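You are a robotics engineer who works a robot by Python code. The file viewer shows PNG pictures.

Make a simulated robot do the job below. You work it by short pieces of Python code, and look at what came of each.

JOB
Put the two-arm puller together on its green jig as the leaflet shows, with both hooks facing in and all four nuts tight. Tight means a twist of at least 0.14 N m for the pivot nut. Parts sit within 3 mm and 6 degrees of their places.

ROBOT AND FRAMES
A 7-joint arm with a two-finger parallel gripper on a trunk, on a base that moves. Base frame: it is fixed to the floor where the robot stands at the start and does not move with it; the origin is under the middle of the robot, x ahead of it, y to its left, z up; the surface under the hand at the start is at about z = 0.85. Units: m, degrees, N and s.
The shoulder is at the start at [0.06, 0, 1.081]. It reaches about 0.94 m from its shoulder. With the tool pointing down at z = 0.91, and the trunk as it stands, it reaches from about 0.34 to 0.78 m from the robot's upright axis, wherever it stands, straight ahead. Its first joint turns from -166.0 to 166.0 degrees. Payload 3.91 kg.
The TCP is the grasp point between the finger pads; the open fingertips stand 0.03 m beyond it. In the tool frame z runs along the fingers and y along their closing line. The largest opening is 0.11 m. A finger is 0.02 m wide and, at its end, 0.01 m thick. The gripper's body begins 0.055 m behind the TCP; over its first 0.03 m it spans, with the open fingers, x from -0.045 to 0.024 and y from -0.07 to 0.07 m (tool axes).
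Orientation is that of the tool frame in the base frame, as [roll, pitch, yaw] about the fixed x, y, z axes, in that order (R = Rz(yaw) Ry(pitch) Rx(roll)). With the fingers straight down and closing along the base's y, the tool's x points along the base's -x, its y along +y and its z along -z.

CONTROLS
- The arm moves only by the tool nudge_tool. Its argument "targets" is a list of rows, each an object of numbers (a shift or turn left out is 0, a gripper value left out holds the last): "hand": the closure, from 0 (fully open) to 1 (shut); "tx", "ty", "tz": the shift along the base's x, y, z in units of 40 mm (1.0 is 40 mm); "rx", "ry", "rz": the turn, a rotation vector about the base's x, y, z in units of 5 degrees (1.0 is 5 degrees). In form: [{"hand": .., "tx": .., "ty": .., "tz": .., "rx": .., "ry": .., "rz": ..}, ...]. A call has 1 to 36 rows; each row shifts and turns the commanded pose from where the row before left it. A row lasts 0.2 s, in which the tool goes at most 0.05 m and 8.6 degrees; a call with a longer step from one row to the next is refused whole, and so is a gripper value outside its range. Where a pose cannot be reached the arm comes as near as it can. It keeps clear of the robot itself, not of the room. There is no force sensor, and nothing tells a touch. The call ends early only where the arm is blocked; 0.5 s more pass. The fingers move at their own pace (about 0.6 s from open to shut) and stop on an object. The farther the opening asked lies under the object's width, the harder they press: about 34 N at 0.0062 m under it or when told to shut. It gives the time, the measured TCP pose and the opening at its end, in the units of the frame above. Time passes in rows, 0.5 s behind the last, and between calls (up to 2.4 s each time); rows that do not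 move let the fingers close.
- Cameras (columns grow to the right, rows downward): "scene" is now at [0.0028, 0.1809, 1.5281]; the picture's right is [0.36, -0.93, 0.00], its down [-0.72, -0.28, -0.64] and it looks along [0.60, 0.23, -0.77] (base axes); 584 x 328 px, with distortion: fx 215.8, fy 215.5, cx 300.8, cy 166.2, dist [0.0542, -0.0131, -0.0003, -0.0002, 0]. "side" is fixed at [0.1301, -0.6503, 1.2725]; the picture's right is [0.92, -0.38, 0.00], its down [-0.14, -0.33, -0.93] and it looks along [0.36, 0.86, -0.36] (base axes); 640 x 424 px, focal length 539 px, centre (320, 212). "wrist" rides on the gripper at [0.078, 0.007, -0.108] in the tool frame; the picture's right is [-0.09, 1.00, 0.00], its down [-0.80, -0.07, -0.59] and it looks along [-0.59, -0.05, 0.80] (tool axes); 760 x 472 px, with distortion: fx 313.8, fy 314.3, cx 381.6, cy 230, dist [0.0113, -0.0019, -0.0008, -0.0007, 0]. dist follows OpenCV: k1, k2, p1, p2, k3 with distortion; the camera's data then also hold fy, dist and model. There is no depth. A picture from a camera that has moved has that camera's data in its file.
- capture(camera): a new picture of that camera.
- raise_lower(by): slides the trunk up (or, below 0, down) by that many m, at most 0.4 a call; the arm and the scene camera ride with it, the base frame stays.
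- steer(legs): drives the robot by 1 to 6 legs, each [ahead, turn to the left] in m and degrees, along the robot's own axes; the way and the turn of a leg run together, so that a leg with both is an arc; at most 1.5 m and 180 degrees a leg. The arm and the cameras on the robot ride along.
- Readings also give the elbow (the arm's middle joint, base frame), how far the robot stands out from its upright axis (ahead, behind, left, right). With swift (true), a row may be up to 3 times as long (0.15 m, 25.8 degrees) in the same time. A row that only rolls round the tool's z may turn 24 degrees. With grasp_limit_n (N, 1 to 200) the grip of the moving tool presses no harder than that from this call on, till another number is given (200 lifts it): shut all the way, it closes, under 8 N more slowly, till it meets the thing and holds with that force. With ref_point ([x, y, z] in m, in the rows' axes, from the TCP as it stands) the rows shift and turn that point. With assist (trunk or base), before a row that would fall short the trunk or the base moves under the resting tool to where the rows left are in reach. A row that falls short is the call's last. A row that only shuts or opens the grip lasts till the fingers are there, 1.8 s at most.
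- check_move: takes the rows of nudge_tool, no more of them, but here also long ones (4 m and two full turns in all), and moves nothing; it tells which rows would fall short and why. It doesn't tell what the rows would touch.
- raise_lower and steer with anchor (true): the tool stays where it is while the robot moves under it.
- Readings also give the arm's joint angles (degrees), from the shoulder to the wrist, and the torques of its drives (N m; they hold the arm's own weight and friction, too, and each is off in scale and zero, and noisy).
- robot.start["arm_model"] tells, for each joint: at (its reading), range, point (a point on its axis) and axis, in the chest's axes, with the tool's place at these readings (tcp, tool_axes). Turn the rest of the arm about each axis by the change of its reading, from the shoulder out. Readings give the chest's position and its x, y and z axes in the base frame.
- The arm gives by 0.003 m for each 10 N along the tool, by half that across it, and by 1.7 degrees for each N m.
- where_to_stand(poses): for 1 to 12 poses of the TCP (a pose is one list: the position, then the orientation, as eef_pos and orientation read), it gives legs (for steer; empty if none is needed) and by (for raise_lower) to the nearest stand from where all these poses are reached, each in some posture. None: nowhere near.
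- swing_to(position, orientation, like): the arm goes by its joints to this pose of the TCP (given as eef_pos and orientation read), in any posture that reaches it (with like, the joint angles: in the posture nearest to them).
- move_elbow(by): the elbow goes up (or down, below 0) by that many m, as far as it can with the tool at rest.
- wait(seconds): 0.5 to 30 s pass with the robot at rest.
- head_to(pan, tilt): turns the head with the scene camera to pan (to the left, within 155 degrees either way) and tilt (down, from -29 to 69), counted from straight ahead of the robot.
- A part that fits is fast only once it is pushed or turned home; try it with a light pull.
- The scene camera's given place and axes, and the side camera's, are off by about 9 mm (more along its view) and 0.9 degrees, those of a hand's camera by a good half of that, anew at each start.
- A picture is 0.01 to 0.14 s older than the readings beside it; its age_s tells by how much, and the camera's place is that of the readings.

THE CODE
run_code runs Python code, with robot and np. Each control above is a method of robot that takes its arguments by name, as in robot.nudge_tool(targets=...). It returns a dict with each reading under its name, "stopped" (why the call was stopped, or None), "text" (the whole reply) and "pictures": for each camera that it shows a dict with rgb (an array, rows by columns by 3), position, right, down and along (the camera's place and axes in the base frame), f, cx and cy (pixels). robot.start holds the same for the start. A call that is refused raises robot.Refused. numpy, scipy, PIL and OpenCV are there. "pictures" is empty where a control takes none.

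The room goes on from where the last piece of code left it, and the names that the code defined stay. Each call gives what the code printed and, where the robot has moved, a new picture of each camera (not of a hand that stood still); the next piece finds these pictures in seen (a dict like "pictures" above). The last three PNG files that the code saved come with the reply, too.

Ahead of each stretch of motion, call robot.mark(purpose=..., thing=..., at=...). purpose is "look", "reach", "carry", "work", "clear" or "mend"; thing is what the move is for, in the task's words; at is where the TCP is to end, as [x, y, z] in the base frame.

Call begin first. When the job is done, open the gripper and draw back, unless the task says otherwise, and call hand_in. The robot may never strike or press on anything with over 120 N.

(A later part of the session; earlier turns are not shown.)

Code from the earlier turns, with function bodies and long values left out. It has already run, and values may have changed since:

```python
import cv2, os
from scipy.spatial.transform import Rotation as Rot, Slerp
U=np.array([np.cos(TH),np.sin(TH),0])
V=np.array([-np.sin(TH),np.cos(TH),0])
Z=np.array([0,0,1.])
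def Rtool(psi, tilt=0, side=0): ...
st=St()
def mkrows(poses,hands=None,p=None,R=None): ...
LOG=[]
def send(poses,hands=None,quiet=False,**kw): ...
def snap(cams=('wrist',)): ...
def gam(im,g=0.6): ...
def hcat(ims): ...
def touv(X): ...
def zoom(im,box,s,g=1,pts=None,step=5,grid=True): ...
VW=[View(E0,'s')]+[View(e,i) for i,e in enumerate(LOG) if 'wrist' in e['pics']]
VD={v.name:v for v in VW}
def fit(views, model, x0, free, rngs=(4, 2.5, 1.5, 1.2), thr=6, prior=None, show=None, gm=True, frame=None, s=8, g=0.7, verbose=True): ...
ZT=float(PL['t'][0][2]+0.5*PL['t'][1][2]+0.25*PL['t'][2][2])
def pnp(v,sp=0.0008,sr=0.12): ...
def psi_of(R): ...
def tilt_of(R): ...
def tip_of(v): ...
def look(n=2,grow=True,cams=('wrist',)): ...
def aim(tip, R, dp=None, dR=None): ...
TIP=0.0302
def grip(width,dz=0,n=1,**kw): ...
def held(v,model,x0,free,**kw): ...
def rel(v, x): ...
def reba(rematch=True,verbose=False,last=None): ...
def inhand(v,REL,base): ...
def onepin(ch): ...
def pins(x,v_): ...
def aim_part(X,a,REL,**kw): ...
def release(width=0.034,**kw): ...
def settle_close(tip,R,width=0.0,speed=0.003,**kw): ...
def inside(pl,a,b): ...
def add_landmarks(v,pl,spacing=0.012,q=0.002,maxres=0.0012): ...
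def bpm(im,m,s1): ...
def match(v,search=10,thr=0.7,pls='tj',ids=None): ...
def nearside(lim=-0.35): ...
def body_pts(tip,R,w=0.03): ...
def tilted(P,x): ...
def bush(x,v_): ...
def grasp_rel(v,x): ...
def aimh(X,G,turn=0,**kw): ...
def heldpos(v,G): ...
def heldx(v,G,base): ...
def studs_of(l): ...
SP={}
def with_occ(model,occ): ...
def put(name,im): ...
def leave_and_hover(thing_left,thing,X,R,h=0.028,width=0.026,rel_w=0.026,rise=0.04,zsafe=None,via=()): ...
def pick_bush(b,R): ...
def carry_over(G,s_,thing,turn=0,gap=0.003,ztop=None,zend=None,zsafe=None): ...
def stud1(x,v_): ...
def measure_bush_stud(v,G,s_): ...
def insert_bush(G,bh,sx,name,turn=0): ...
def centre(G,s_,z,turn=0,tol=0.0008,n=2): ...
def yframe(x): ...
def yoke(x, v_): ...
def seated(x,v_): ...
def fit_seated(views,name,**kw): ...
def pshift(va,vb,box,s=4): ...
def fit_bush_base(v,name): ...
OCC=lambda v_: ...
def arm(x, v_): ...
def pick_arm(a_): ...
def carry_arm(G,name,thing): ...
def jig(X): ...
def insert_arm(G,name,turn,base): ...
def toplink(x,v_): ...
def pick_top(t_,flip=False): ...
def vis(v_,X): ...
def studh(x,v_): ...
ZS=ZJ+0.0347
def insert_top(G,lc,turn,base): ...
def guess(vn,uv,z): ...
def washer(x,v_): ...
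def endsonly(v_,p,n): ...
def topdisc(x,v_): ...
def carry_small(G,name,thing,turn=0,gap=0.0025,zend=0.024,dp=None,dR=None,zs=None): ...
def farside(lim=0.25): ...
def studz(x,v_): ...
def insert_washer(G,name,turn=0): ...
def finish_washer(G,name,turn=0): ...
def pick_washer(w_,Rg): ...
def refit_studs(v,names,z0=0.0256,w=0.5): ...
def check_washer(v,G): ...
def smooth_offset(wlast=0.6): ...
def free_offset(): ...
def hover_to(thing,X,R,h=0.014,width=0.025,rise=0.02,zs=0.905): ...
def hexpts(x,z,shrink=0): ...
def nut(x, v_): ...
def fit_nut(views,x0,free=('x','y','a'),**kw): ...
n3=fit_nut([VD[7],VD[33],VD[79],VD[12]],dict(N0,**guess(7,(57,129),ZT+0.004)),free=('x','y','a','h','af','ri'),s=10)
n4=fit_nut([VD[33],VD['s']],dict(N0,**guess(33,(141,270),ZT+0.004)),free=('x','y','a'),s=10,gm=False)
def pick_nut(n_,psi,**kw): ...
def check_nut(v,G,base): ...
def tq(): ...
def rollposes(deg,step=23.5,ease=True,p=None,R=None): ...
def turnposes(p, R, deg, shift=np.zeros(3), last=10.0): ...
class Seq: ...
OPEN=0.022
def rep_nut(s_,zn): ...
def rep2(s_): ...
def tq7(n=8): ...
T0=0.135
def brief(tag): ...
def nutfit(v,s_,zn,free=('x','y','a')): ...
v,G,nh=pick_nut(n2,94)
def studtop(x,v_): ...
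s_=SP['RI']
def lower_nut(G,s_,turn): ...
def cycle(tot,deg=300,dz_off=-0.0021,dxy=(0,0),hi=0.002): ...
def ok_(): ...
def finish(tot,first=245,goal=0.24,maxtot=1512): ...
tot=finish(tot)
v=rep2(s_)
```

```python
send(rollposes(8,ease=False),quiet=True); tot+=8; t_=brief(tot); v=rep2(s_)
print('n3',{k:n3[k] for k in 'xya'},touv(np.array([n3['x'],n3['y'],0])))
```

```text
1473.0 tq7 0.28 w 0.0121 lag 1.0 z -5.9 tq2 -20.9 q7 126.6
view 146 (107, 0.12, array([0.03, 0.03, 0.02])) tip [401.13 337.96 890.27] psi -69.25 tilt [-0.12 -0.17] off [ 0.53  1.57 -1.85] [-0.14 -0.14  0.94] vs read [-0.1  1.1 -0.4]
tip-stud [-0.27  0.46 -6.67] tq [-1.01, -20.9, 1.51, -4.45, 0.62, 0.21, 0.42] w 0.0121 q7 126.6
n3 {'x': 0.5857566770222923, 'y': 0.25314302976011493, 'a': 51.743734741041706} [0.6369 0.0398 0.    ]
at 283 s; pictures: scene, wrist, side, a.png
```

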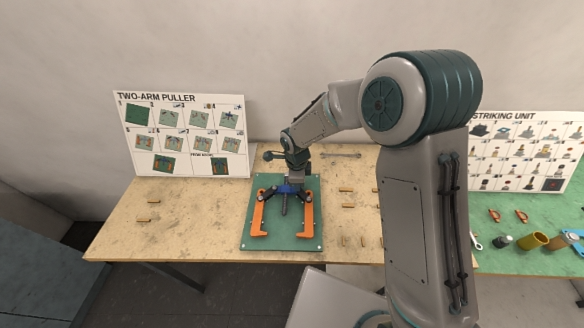

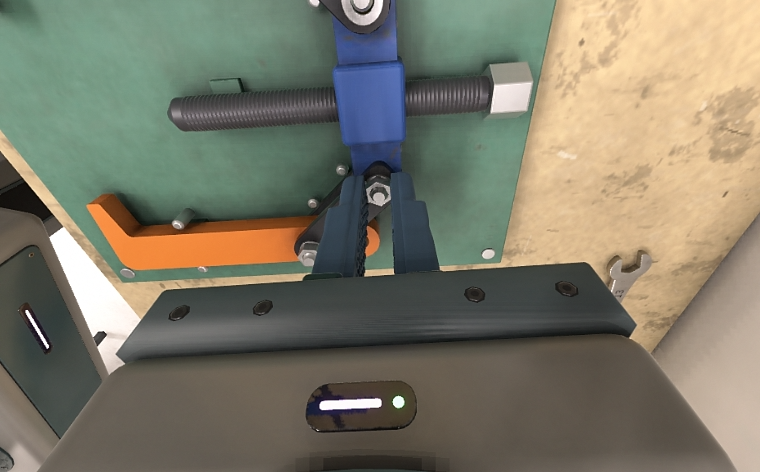

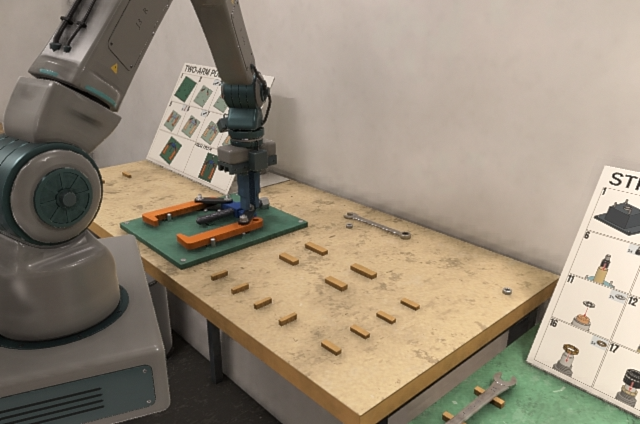

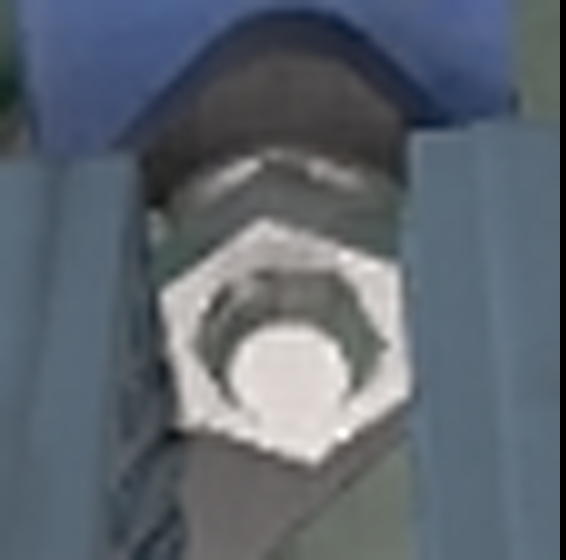

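```python
robot.mark(purpose="clear",thing="nut",at=list(st.p+0.025*Z))
release(0.025,quiet=True); v=look(n=4,grow=False); vRI=v
imA=cv2.resize(gam(np.clip(v.e['avg'][160:216,350:406],0,255),0.7),None,fx=8,fy=8,interpolation=cv2.INTER_CUBIC)
v=hover_to("nut",[n3['x'],n3['y'],ZT+0.0016],Rtool(51.7),h=0.014,width=0.025)
put('a.png',imA)
```

```text
view 147 (108, 0.12, array([0.03, 0.03, 0.02])) tip [400.97 338.2  890.09] psi -69.87 tilt [-0.14 -0.14] off [ 0.39  1.82 -2.04] [-0.16 -0.11  0.32] vs read [-0.   0.7 -0.6]
#148 t=288.3 cmd [0.5854 0.2513 0.8981] d(mm) [ 0.5  1.4 -2.2] dR [-0.05  0.18  0.12] w 0.0252 q [0.9, 55.0, 42.5, 86.6, -42.0, 55.3, 2.6] tq [-0.69, -25.95, 5.58, -5.04, 0.07, -0.12, 0.16] chest [-0.0002, 0.0001, 1.0838]
view 148 (158, 0.09, array([0.01, 0.01, 0.02])) tip [585.32 252.02 865.72] psi 51.47 tilt [0.12 0.21] off [ 0.06  0.64 -2.13] [-0.04  0.1   0.09] vs read [ 0.2 -0.6 -0.8]
at 288 s; pictures: scene, wrist, side, a.png
```

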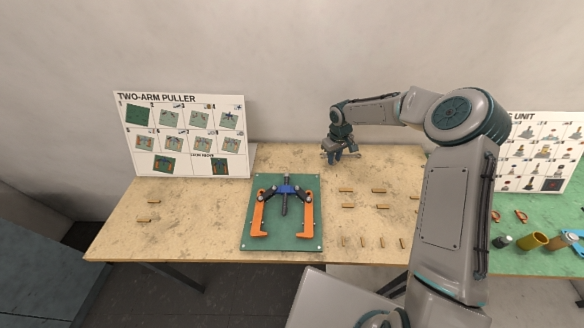

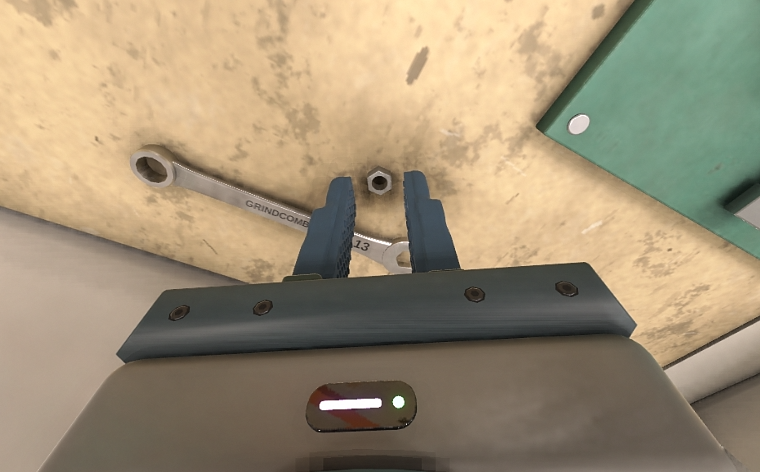

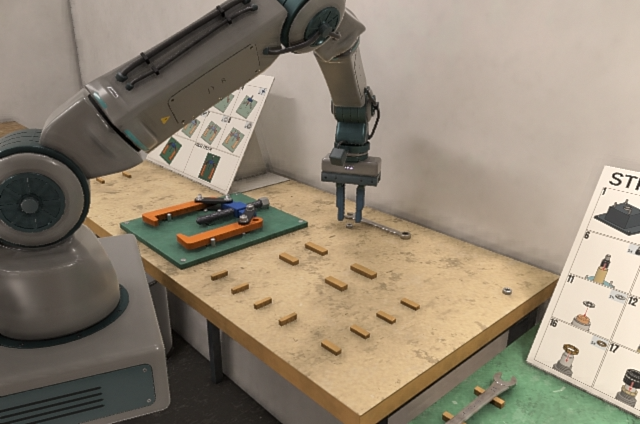

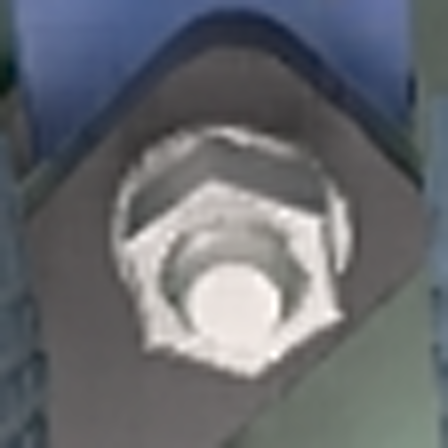

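```python
v,G,nh=pick_nut(n3,51.7); put('a.png',G['im']); print(G['rms'])
ims=[]
for k,nm in ((138,'LI'),(139,'LI'),(140,'LI'),(143,'LI'),(138,'LO'),(139,'LO')):
    try:
        print(k,nm,(SP[nm]*1000).round(1),end=' ')
        q2=fit([VD[k]],studtop,dict(x=SP[nm][0],y=SP[nm][1],r=0.003),['x','y'],rngs=(2.0,1.5,1.2,1.0),s=10,gm=False); ims.append(q2['_im'])
    except Exception as ex: print(k,ex)
put('b.png',hcat(ims))
```

```text
{'x': 585.81, 'y': 253.05, 'a': 50.57} med 0.16 n 110
view 149 (177, 0.08, array([0.01, 0.01, 0.01])) tip [586.21 253.66 853.64] psi 50.64 tilt [ 0.26 -0.25] off [ 0.49  1.31 -1.81] [ 0.21 -0.15  0.17] vs read [ 0.1 -0.1 -0.1]
view 150 (180, 0.08, array([0.01, 0.01, 0.01])) tip [585.74 252.48 852.24] psi 50.66 tilt [0.06 0.25] off [ 0.55  0.65 -1.51] [0.27 0.1  0.26] vs read [ 0.4 -0.3 -0. ]
{'x': 586.25, 'y': 252.95} med 0.17 n 76
in hand [-0.6911 -0.1032  2.0204] 0.0121
0.16847384619861216
138 LI [374.4 413.5   0. ] {'x': 373.99, 'y': 413.48} med 0.13 n 29
139 LI [374.4 413.5   0. ] {'x': 373.93, 'y': 413.48} med 0.16 n 29
140 LI [374.4 413.5   0. ] {'x': 374.32, 'y': 413.3} med 0.16 n 46
143 LI [374.4 413.5   0. ] {'x': 374.3, 'y': 413.33} med 0.13 n 47
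138 LO [319.9 439.4   0. ] {'x': 319.73, 'y': 439.37} med 0.18 n 24
139 LO [319.9 439.4   0. ] {'x': 319.65, 'y': 439.4} med 0.12 n 24
at 290 s; pictures: scene, wrist, side, a.png, b.png
```

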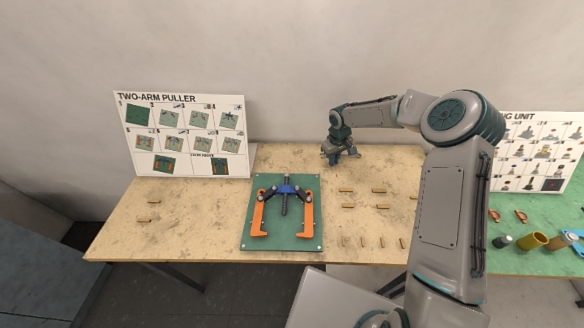

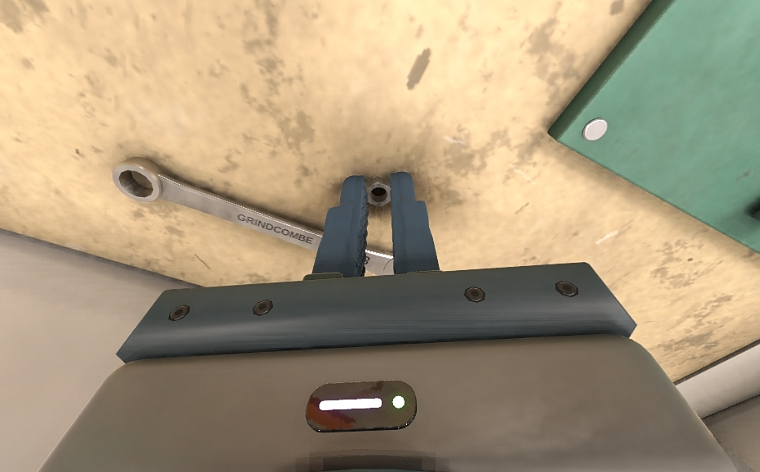

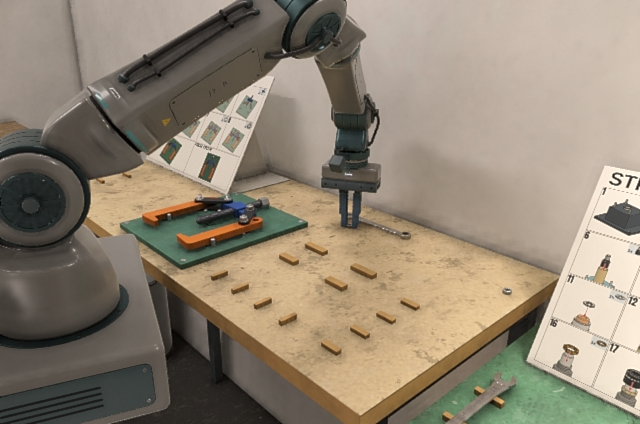

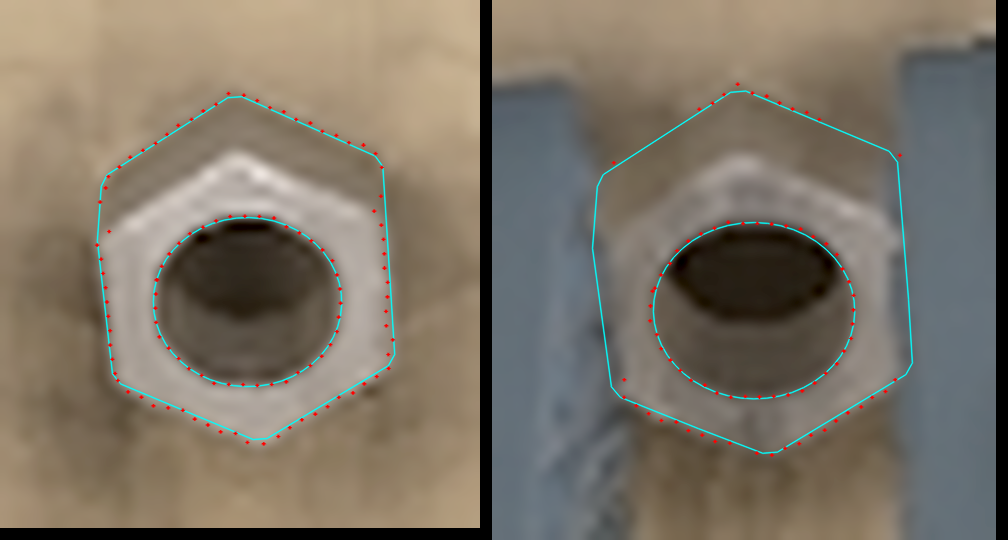

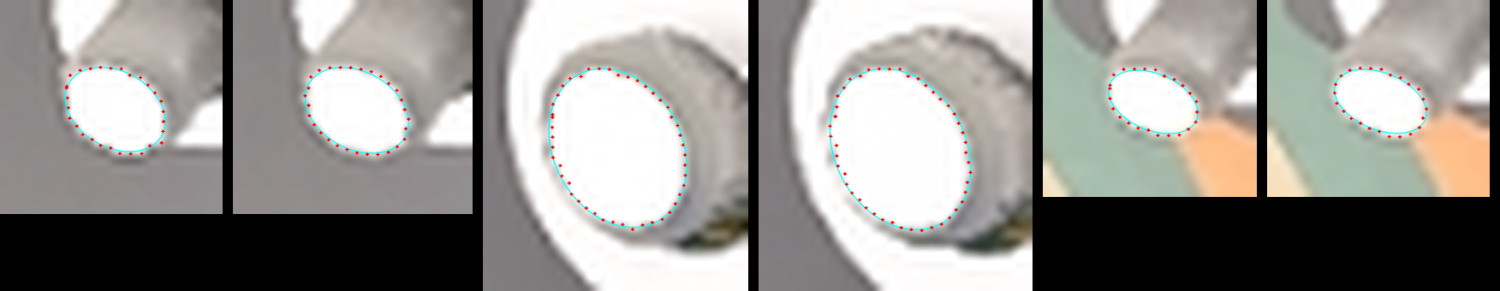

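```python
SP['LI']=np.array([0.3743,0.4134,0]); s_=SP['LI']
turn=211-psi_of(G['R']); print(turn)
v=carry_small(G,'LI',"nut",turn=turn,gap=0.0025,zend=0.0307,dp=np.array([0.0010,0.0013,-0.0020]),dR=Rot.from_rotvec([0,0.05,0.1],degrees=True))
nh2=check_nut(v,G,nh); put('a.png',hcat([nh2['_im'],zoom(v.u8,(335,135,425,220),8,0.7)])); print(LOG[-1]['r']['joint angles'])
```

```text
160.34236834419846
#151 t=295.7 cmd [0.3739 0.4124 0.9337] d(mm) [ 0.8  1.3 -2. ] dR [-0.17 -0.05 -0.1 ] w 0.012 q [-7.5, 62.1, 71.8, 101.3, -64.4, 69.0, -111.4] tq [-0.7, -21.92, 8.2, -3.5, 0.0, -0.15, 0.16] chest [-0.0006, -0.0006, 1.0807]
view 151 (266, 0.08, array([0.01, 0.02, 0.01])) tip [375.13 413.54 902.5 ] psi -149.14 tilt [-0.12 -0.22] off [ 1.07  1.24 -0.96] [-0.12 -0.17 -0.04] vs read [0.6 0.5 0.5]
hover [ 0.1901 -0.1266  3.5341]
nut shift in hand [0.2 0.1 0. ] 0.24
[-7.5, 62.1, 71.8, 101.3, -64.4, 69.0, -111.4]
at 296 s; pictures: scene, wrist, side, a.png
```

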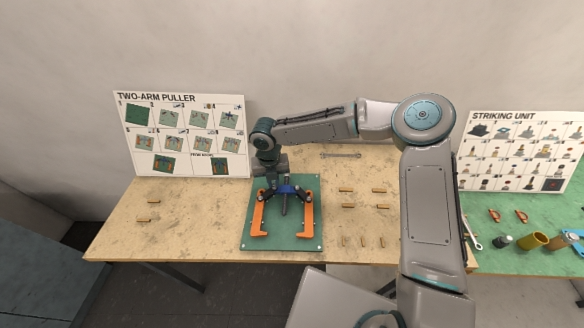

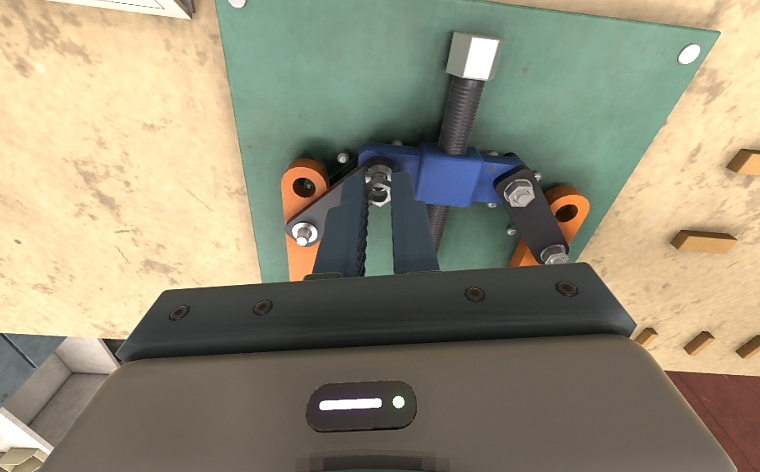

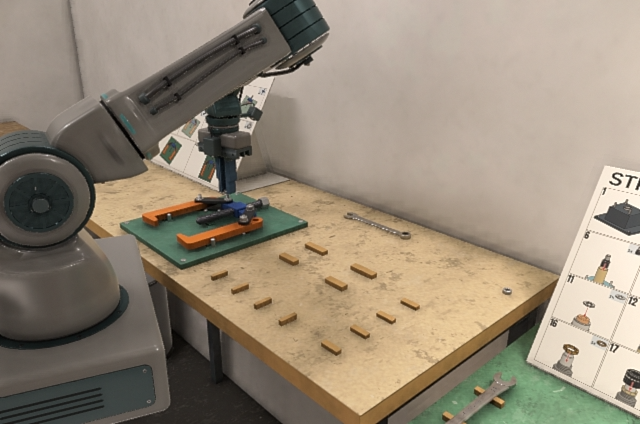

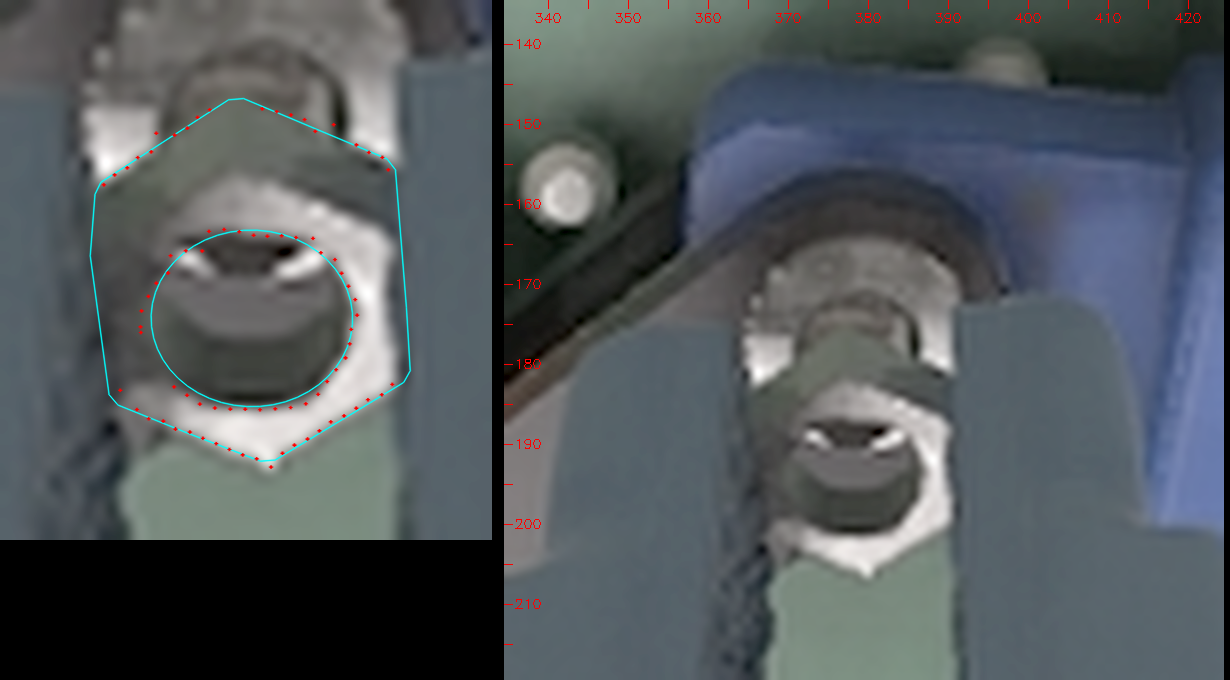

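```python
v,dpf=lower_nut(G,s_,turn)
X=(heldpos(v,G)-s_-ZS*Z)*1000
if abs(X[2]+4.05)<0.35:
    robot.mark(purpose="work",thing="nut",at=list(st.p-0.004*Z))
    Seq().turn(300,[-0.0002,-0.0002,-0.0004]).run(quiet=True); tot=300; brief(tot)
    v=rep2(s_); print('nut',((heldpos(v,G)-s_-ZS*Z)*1000).round(2))
```

```text
off [ 1.0686  1.2412 -0.9643]
view 152 (247, 0.09, array([0.01, 0.02, 0.01])) tip [374.89 413.48 894.85] psi -148.67 tilt [ 0.27 -0.13] off [0.94 0.91 0.72] [ 0.15 -0.3   0.3 ] vs read [ 0.9  0.3 -0.7]
nut [-0.05 -0.18 -4.12] [-1.25, -19.13, 6.78, -3.11, 0.1, -0.24, 0.06] 0.012
nut shift in hand [0.2  0.19 0.  ] 0.24
300 tq7 -0.10 w 0.0121 lag 0.2 z -3.0 tq2 -20.86 q7 149.7
view 153 (125, 0.13, array([0.03, 0.02, 0.02])) tip [374.12 413.85 893.82] psi -88.48 tilt [ 0.26 -0.11] off [0.39 1.49 0.09] [ 0.13 -0.28  0.48] vs read [-0.1  1.   0.1]
tip-stud [-0.18  0.45 -3.12] tq [-0.7, -20.86, 1.29, -4.75, 0.25, 0.36, 0.04] w 0.0121 q7 149.7
nut [-0.26 -0.23 -5.15]
at 300 s; pictures: scene, wrist, side, a.png
```

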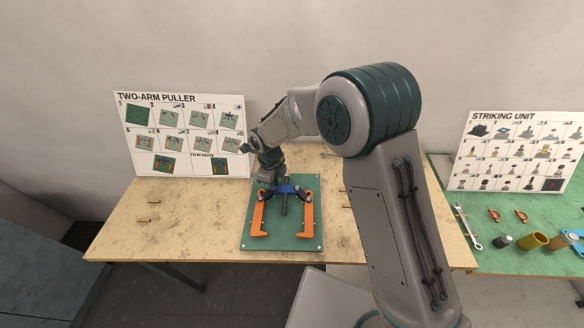

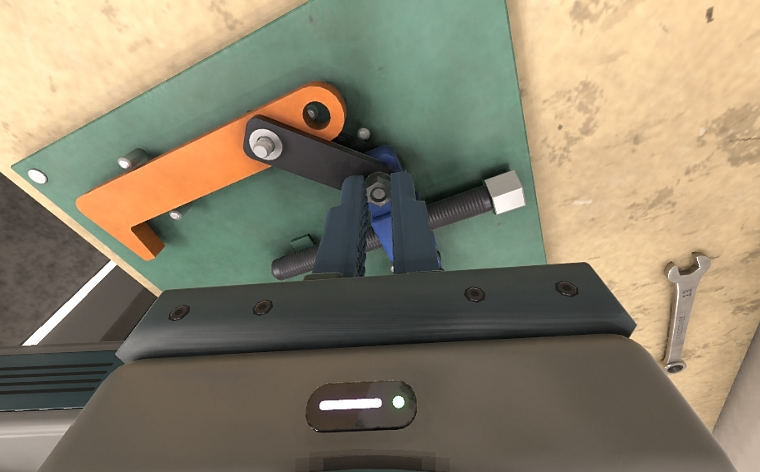

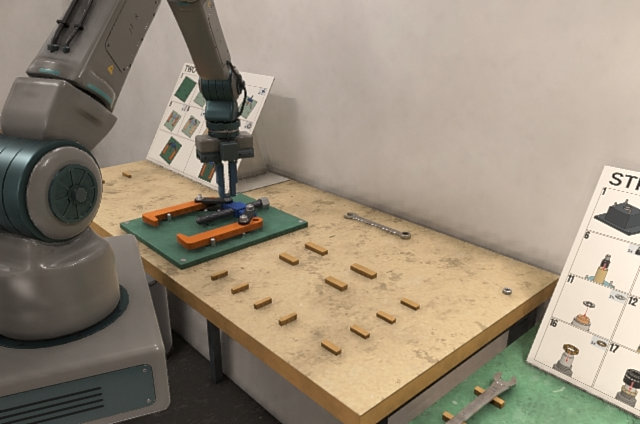

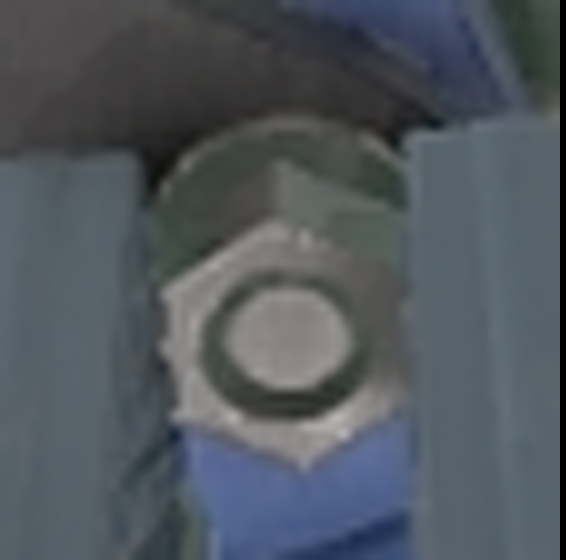

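```python
def ok_(): r=LOG[-1]['r']; return 0.0115<r['width']<0.0124 and r['joint torques'][6]-T0<0.11 and not r['stopped']
for k in range(3):
    tot=cycle(tot,dz_off=-0.0015,dxy=(0,-0.0002) if k==0 else (0,0)); brief(tot)
    if not ok_(): break
v=rep2(s_)
```

```text
600 tq7 0.01 w 0.0121 lag 0.1 z -5.6 tq2 -23.23 q7 149.2
900 tq7 -0.02 w 0.0121 lag 0.2 z -5.7 tq2 -24.75 q7 150.0
1200 tq7 -0.05 w 0.012 lag -0.0 z -6.5 tq2 -24.25 q7 149.7
view 156 (117, 0.14, array([0.03, 0.02, 0.02])) tip [373.96 412.89 890.73] psi -88.73 tilt [0.02 0.21] off [ 0.39  0.85 -1.84] [-0.1   0.05  0.23] vs read [ 0.   0.6 -0.3]
tip-stud [-0.34 -0.51 -6.22] tq [-0.97, -24.25, 1.4, -6.87, 0.16, -0.23, 0.09] w 0.012 q7 149.7
at 322 s; pictures: scene, wrist, side, a.png
```

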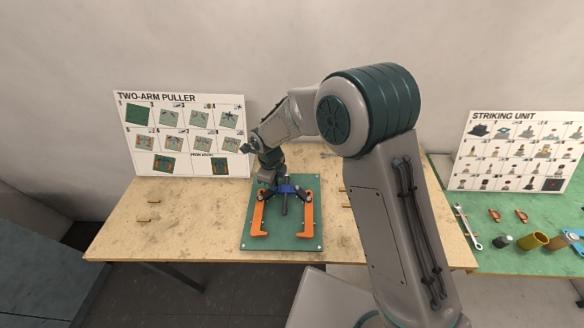

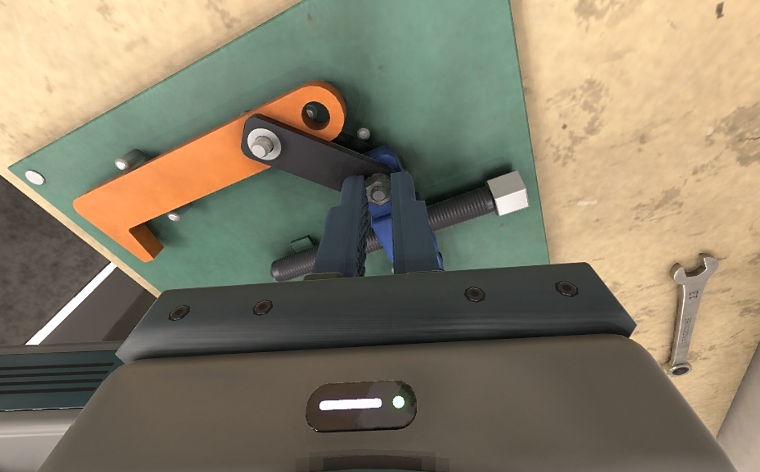

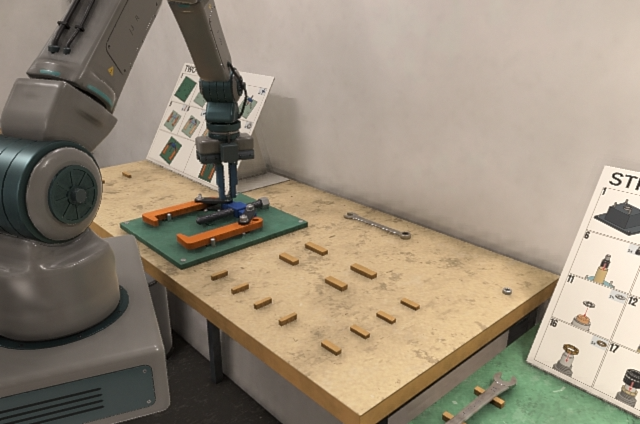

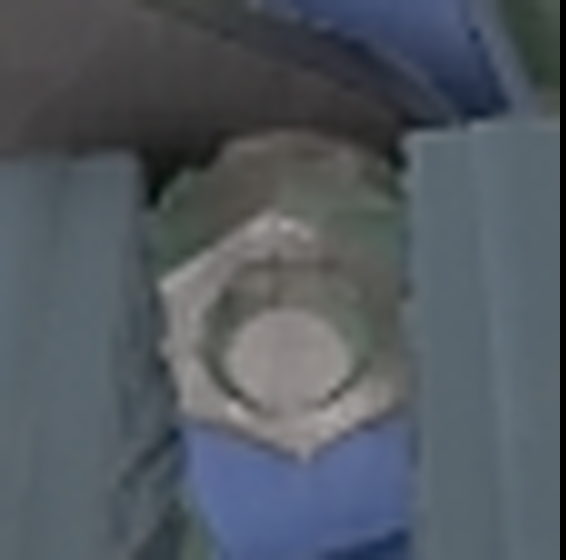

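```python
def finish(tot,first=255,goal=0.25,maxtot=1512,**kw):
    tot=cycle(tot,first,**kw); t_=brief(tot)
    while t_<goal and LOG[-1]['r']['width']<0.01245 and tot<maxtot:
        d=float(np.clip((0.30-max(t_,0))/0.007,7,20)); d=min(d,maxtot-tot+3)
        send(rollposes(d,ease=False),quiet=True); tot+=d; t_=brief(round(tot))
    return tot
tot=finish(tot,dz_off=-0.0013,dxy=(0.0001,0.0002))
v=rep2(s_)
```

```text
1455 tq7 0.16 w 0.0121 lag 0.2 z -7.3 tq2 -22.81 q7 114.2
1474 tq7 0.28 w 0.0122 lag 0.5 z -7.3 tq2 -22.96 q7 129.4
view 158 (138, 0.11, array([0.02, 0.03, 0.02])) tip [373.11 413.57 890.03] psi -62.68 tilt [-0.12  0.26] off [-0.54  1.4  -1.29] [-0.24  0.09  0.57] vs read [-0.2  0.7  0.1]
tip-stud [-1.19  0.17 -6.91] tq [-0.4, -22.96, 1.53, -7.8, 0.22, -0.64, 0.42] w 0.0122 q7 129.4
at 330 s; pictures: scene, wrist, side, a.png
```

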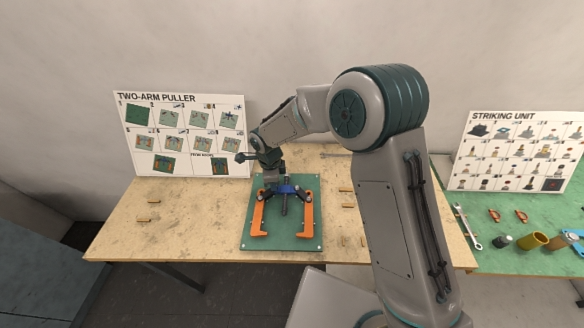

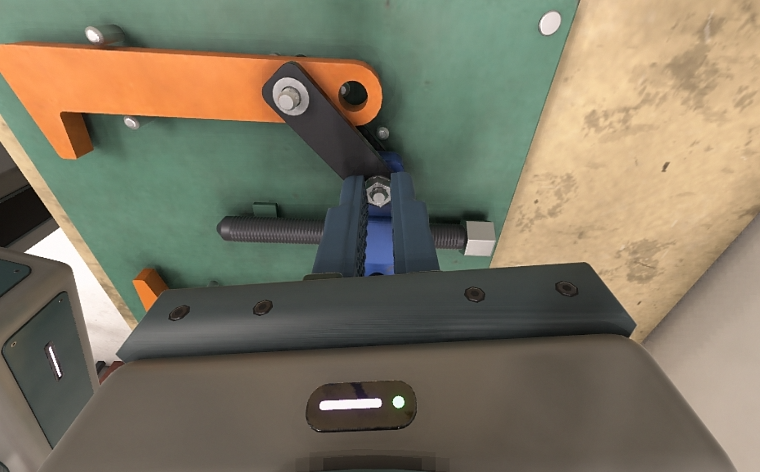

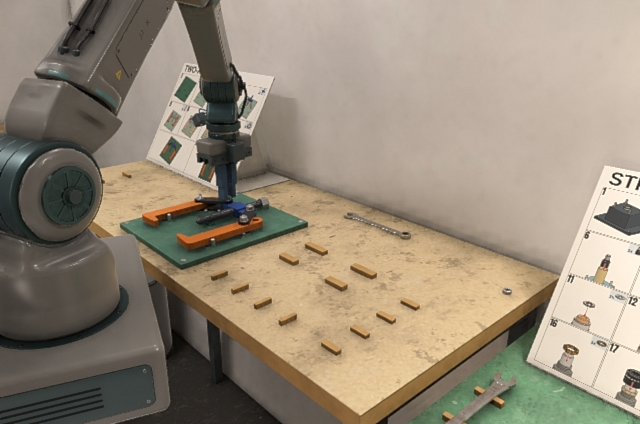

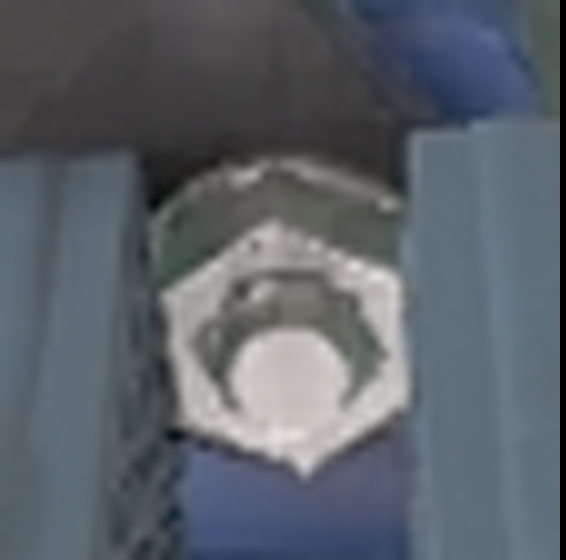

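```python
e=snap(('scene','side')); ps=e['pics']['side']; pc_=e['pics']['scene']
put('a.png',hcat([zoom(ps['rgb'],(480,150,640,400),4,step=10),zoom(pc_['rgb'],(395,95,515,215),8,step=5)]))
print({k:val for k,val in pc_.items() if k!='rgb'}); print({k:val for k,val in ps.items() if k!='rgb'})
```

```text
{'position': array([0.0026, 0.1807, 1.5284]), 'right': array([ 0.3626, -0.932 ,  0.    ]), 'down': array([-0.7161, -0.2786, -0.64  ]), 'along': array([ 0.5964,  0.232 , -0.7684]), 'f': 215.8, 'cx': 300.8, 'cy': 166.2, 'fy': 215.5, 'dist': array([ 0.0542, -0.0131, -0.0003, -0.0002,  0.    ]), 'model': 'radial', 'age_s': 0.043}
{'position': array([ 0.1301, -0.6503,  1.2725]), 'right': array([ 0.9235, -0.3835,  0.    ]), 'down': array([-0.1375, -0.3311, -0.9335]), 'along': array([ 0.358 ,  0.8621, -0.3585]), 'f': 539.1, 'cx': 320.0, 'cy': 212.0, 'age_s': 0.043}
at 330 s; pictures: a.png
```

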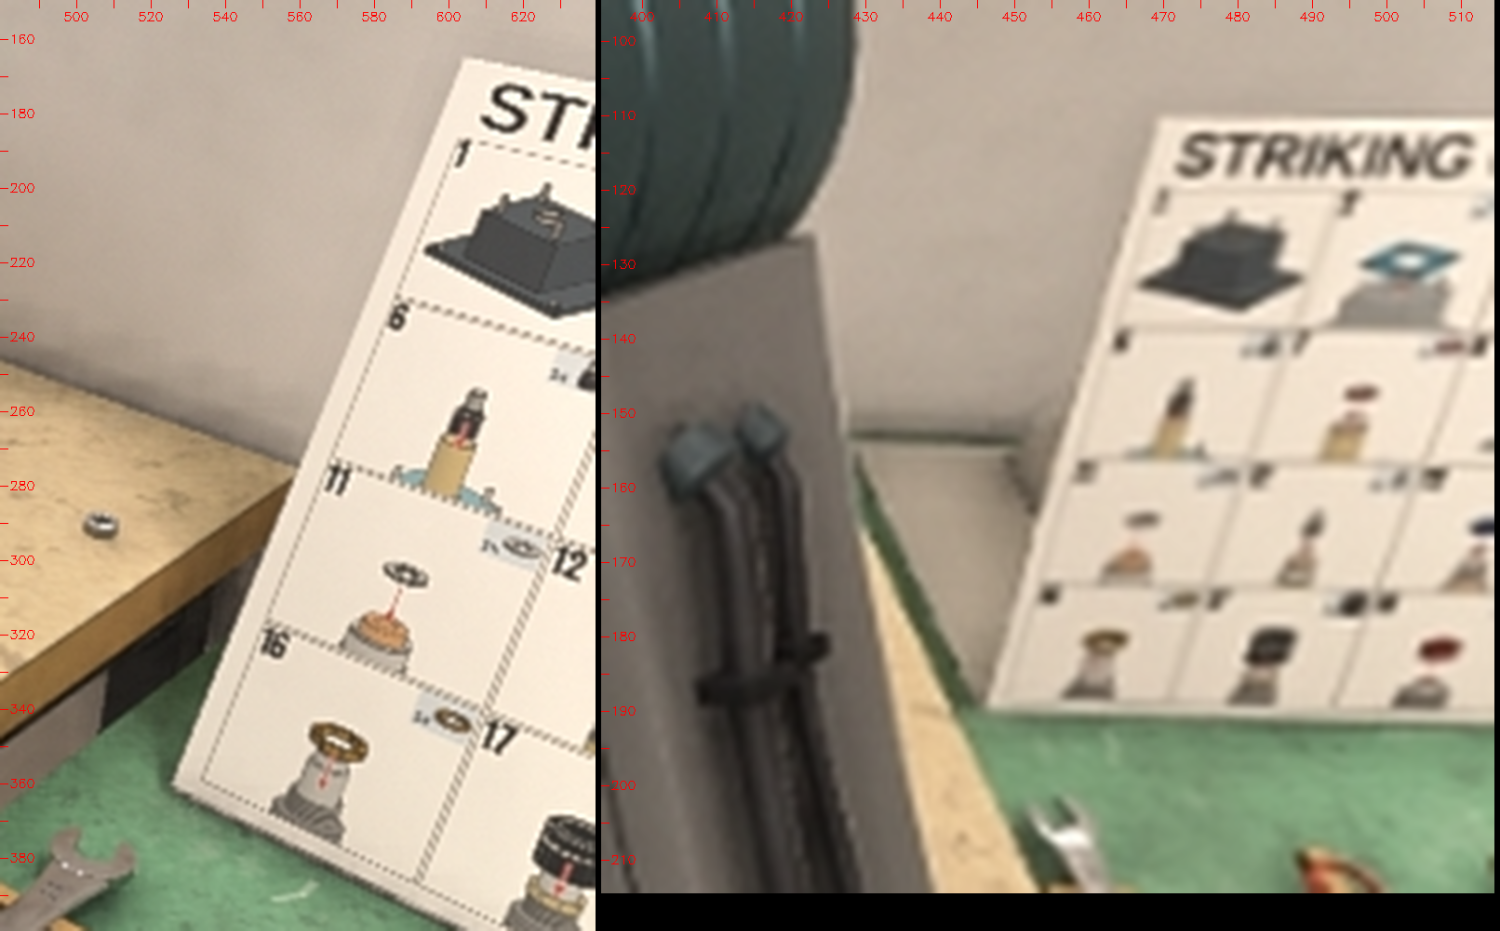

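```python
def ray_(c,uv):
    K=np.array([[c['f'],0,c['cx']],[0,c.get('fy',c['f']),c['cy']],[0,0,1]]); d=c.get('dist',np.zeros(5))
    x=cv2.undistortPoints(np.array([[uv]],float),K,np.array(d,float))[0,0]
    r=c['right']*x[0]+c['down']*x[1]+c['along']; return c['position'],r/np.linalg.norm(r)
def tri_(rs):
    A=sum(np.eye(3)-np.outer(r,r) for o,r in rs); b=sum((np.eye(3)-np.outer(r,r))@o for o,r in rs); X=np.linalg.solve(A,b)
    return X,[np.linalg.norm(np.cross(X-o,r)) for o,r in rs]
T_,r1=tri_([ray_(ps,(604,165)),ray_(pc_,(469.5,110.5))]); B_,r2=tri_([ray_(ps,(526,361)),ray_(pc_,(446,190))])
print('top',touv(T_),r1,'bottom',touv(B_),r2)
o,r=ray_(ps,(506.5,290.5)); X=o+r*(ZT+0.004-o[2])/r[2]; print('n4 by side cam',touv(X),'by wrist',touv(np.array([n4['x'],n4['y'],0])))
body=np.array([(x,y,z) for x in np.linspace(-0.045,0.024,8) for y in np.linspace(-0.07,0.07,15) for z in (-0.055,-0.07,-0.085)]+[(x,y,z) for x in np.linspace(-0.05,0.05,8) for y in np.linspace(-0.07,0.07,15) for z in (-0.1,-0.12,-0.14)]+[(0.078+a,0.007+b,-0.108+c) for a in(-.02,.03) for b in(-.025,.025) for c in(-.035,.01)])
board=np.array([B_+(T_-B_)*t-V*s for t in np.linspace(0,1,40) for s in np.linspace(0,0.15,16)])
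for psi in (-88.3,-28.3,31.7,91.7):
    R=Rtool(psi); out=[]
    for h in (0,0.03,0.06):
        P=np.array([n4['x'],n4['y'],ZT+0.0016+TIP+h])+R.apply(body)
        out.append(np.linalg.norm(P[:,None]-board[None],axis=2).min())
    print(psi,np.round(out,3),'wall gap',round(0.755-(P@U).max(),3))
```

```text
top [ 0.7014 -0.3835  1.0658] [np.float64(0.00666400906900879), np.float64(0.006664009069008848)] bottom [ 0.5525 -0.3828  0.8046] [np.float64(0.005887685934220532), np.float64(0.005887685934220154)]
n4 by side cam [ 0.6207 -0.3021  0.8542] by wrist [ 0.6306 -0.3157  0.    ]
-88.3 [0.004 0.002 0.006] wall gap 0.042
-28.3 [0.005 0.015 0.025] wall gap 0.039
31.7 [0.003 0.004 0.004] wall gap 0.061
91.7 [0.004 0.002 0.006] wall gap 0.042
at 330 s; pictures: none, as the robot has not moved
```

```python
cand=[]
for w_ in VW:
    P=np.array([B_+(T_-B_)*t for t in np.linspace(0,1,21)]); uv=w_.proj(P)
    cp=w_.p+w_.R.apply([0.078,0.007,-0.108]); al=w_.R.apply([-0.59,-0.05,0.80]); front=((P-cp)@al>0.05)
    if not hasattr(w_,'gm'): w_.gm=w_.grip_mask()
    ok=front&(uv[:,0]>2)&(uv[:,0]<757)&(uv[:,1]>2)&(uv[:,1]<469); ok[ok]&=~w_.gm[uv[ok,1].astype(int),uv[ok,0].astype(int)]
    if ok.sum()>1: cand.append((w_.name,int(ok.sum()),round(np.linalg.norm(P[ok].mean(0)-cp),2),round(psi_of(w_.R))))
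print(cand)
print([i for i,e_ in enumerate(LOG) if 'side' in e_['pics']][-12:])
def sideproj(P,c=ps):
    d=np.atleast_2d(P)-c['position']; z=d@c['along']; return np.c_[c['cx']+c['f']*(d@c['right'])/z,c['cy']+c['f']*(d@c['down'])/z]
ims=[]
for i in [i for i,e_ in enumerate(LOG) if 'side' in e_['pics']][-4:]:
    e_=LOG[i]; c=sideproj(e_['p'])[0]; print(i,psi_of(e_['R']))
    ims.append(zoom(e_['pics']['side']['rgb'],(c[0]-45,c[1]-100,c[0]+45,c[1]+25),5,0.6,grid=False))
put('a.png',hcat(ims))
```

```text
[('s', 9, np.float64(0.53), 0), (5, 2, np.float64(0.93), 20), (8, 3, np.float64(0.66), 24), (10, 2, np.float64(0.66), 24), (14, 4, np.float64(0.32), -44), (27, 2, np.float64(0.45), 30), (28, 2, np.float64(0.45), 30), (29, 2, np.float64(0.75), 30), (31, 2, np.float64(0.74), 30), (33, 4, np.float64(0.33), 20), (96, 2, np.float64(0.59), 45), (98, 2, np.float64(0.59), 45), (104, 3, np.float64(0.69), 30), (105, 2, np.float64(0.69), 30), (106, 2, np.float64(0.79), 30), (107, 2, np.float64(0.79), 30), (108, 2, np.float64(0.79), 30), (111, 2, np.float64(0.76), 30), (112, 2, np.float64(0.75), 30), (124, 3, np.float64(0.61), -100), (125, 2, np.float64(0.62), -100), (126, 3, np.float64(0.61), -100)]
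[4, 20, 58, 65, 105, 117, 158]
65 19.49203196710812
105 29.783975329178
117 -139.7765285434869
158 -63.25044192147448
at 330 s; pictures: a.png
```

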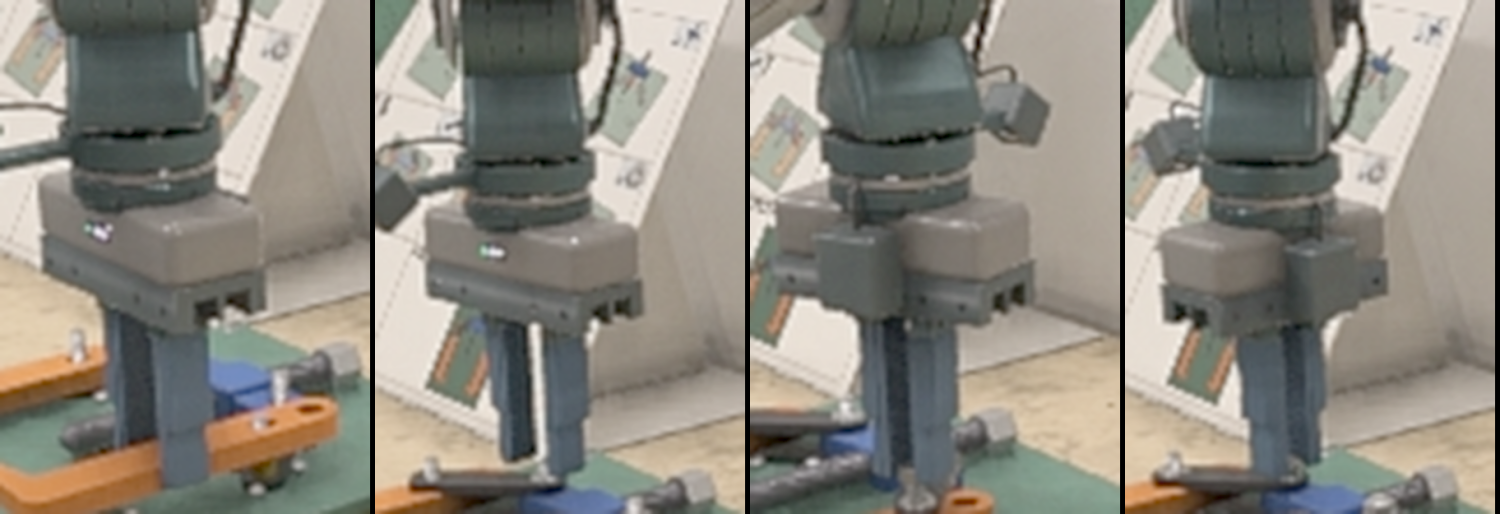

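```python
ims=[]
for k in ('s',14,33):
    w_=VD[k]; o=w_.u8.copy()
    for dv,col in ((0,(255,0,0)),(-0.01,(0,0,255))):
        P=np.array([B_+dv*V+(T_-B_)*t for t in np.linspace(0,1,41)]); uv=w_.proj(P)
        for q in uv:
            if 0<q[0]<760 and 0<q[1]<472: cv2.circle(o,(int(q[0]),int(q[1])),1,col,-1)
    q=w_.proj(np.array([[n4['x'],n4['y'],ZT+0.003]]))[0]; cv2.circle(o,(int(q[0]),int(q[1])),10,(0,255,0),1)
    ims.append(o)
put('a.png',np.vstack([np.hstack(ims[:2]),np.hstack([ims[2],ims[2]*0])]))
```

```text
at 330 s; pictures: a.png
```

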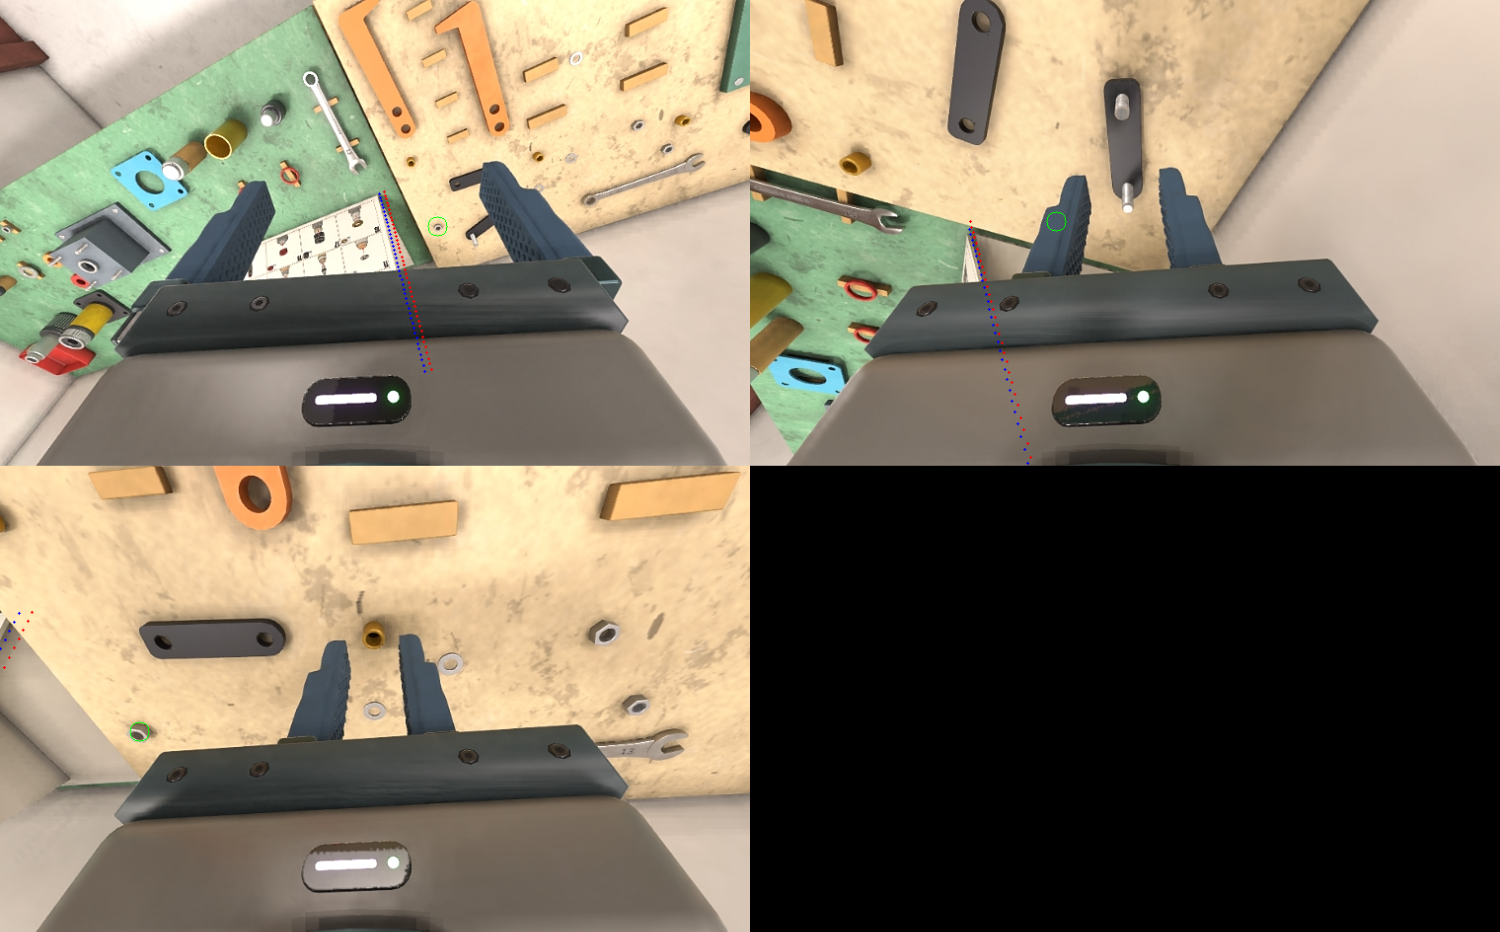

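```python
Xn=np.array([n4['x'],n4['y'],ZT+0.0016]); Rn=Rtool(-28.3)
chk=robot.check_move(targets=mkrows([(st.p+0.025*Z,st.R),aim(Xn+0.05*Z,Rn),aim(Xn,Rn)])); print(chk['text'])
if 'every row is in reach' in chk['text']:
    robot.mark(purpose="clear",thing="nut",at=list(st.p+0.025*Z))
    release(0.025,quiet=True); v=look(n=4,grow=False); vLI=v
    imA=cv2.resize(gam(np.clip(v.e['avg'][160:216,350:406],0,255),0.7),None,fx=8,fy=8,interpolation=cv2.INTER_CUBIC)
    st.dp=np.array([0.0003,0.0003,-0.002])
    v=hover_to("nut",Xn,Rn,h=0.018,width=0.025,zs=0.908)
    put('a.png',imA)
```

```text
every row is in reach
view 159 (137, 0.11, array([0.02, 0.03, 0.02])) tip [374.42 413.33 890.19] psi -63.24 tilt [0.03 0.05] off [ 0.67  1.09 -1.13] [-0.09 -0.11  0.01] vs read [-0.3  0.4  0.2]
#160 t=333.9 cmd [ 0.7    -0.0837  0.902 ] d(mm) [-0.3  0.8 -1.5] dR [0.   0.06 0.31] w 0.0252 q [20.3, 57.6, 24.4, 68.3, -23.9, 59.1, 34.2] tq [-0.75, -29.14, 2.79, -6.5, 0.0, -0.12, 0.13] chest [0.0008, -0.0004, 1.0814]
view 160 (83, 0.11, array([0.02, 0.02, 0.06])) tip [700.2  -83.01 869.92] psi -28.04 tilt [0.1  0.22] off [ 0.33  0.66 -1.9 ] [0.01 0.11 0.27] vs read [ 0.  -0.2 -0.3]
at 334 s; pictures: scene, wrist, side, a.png
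```

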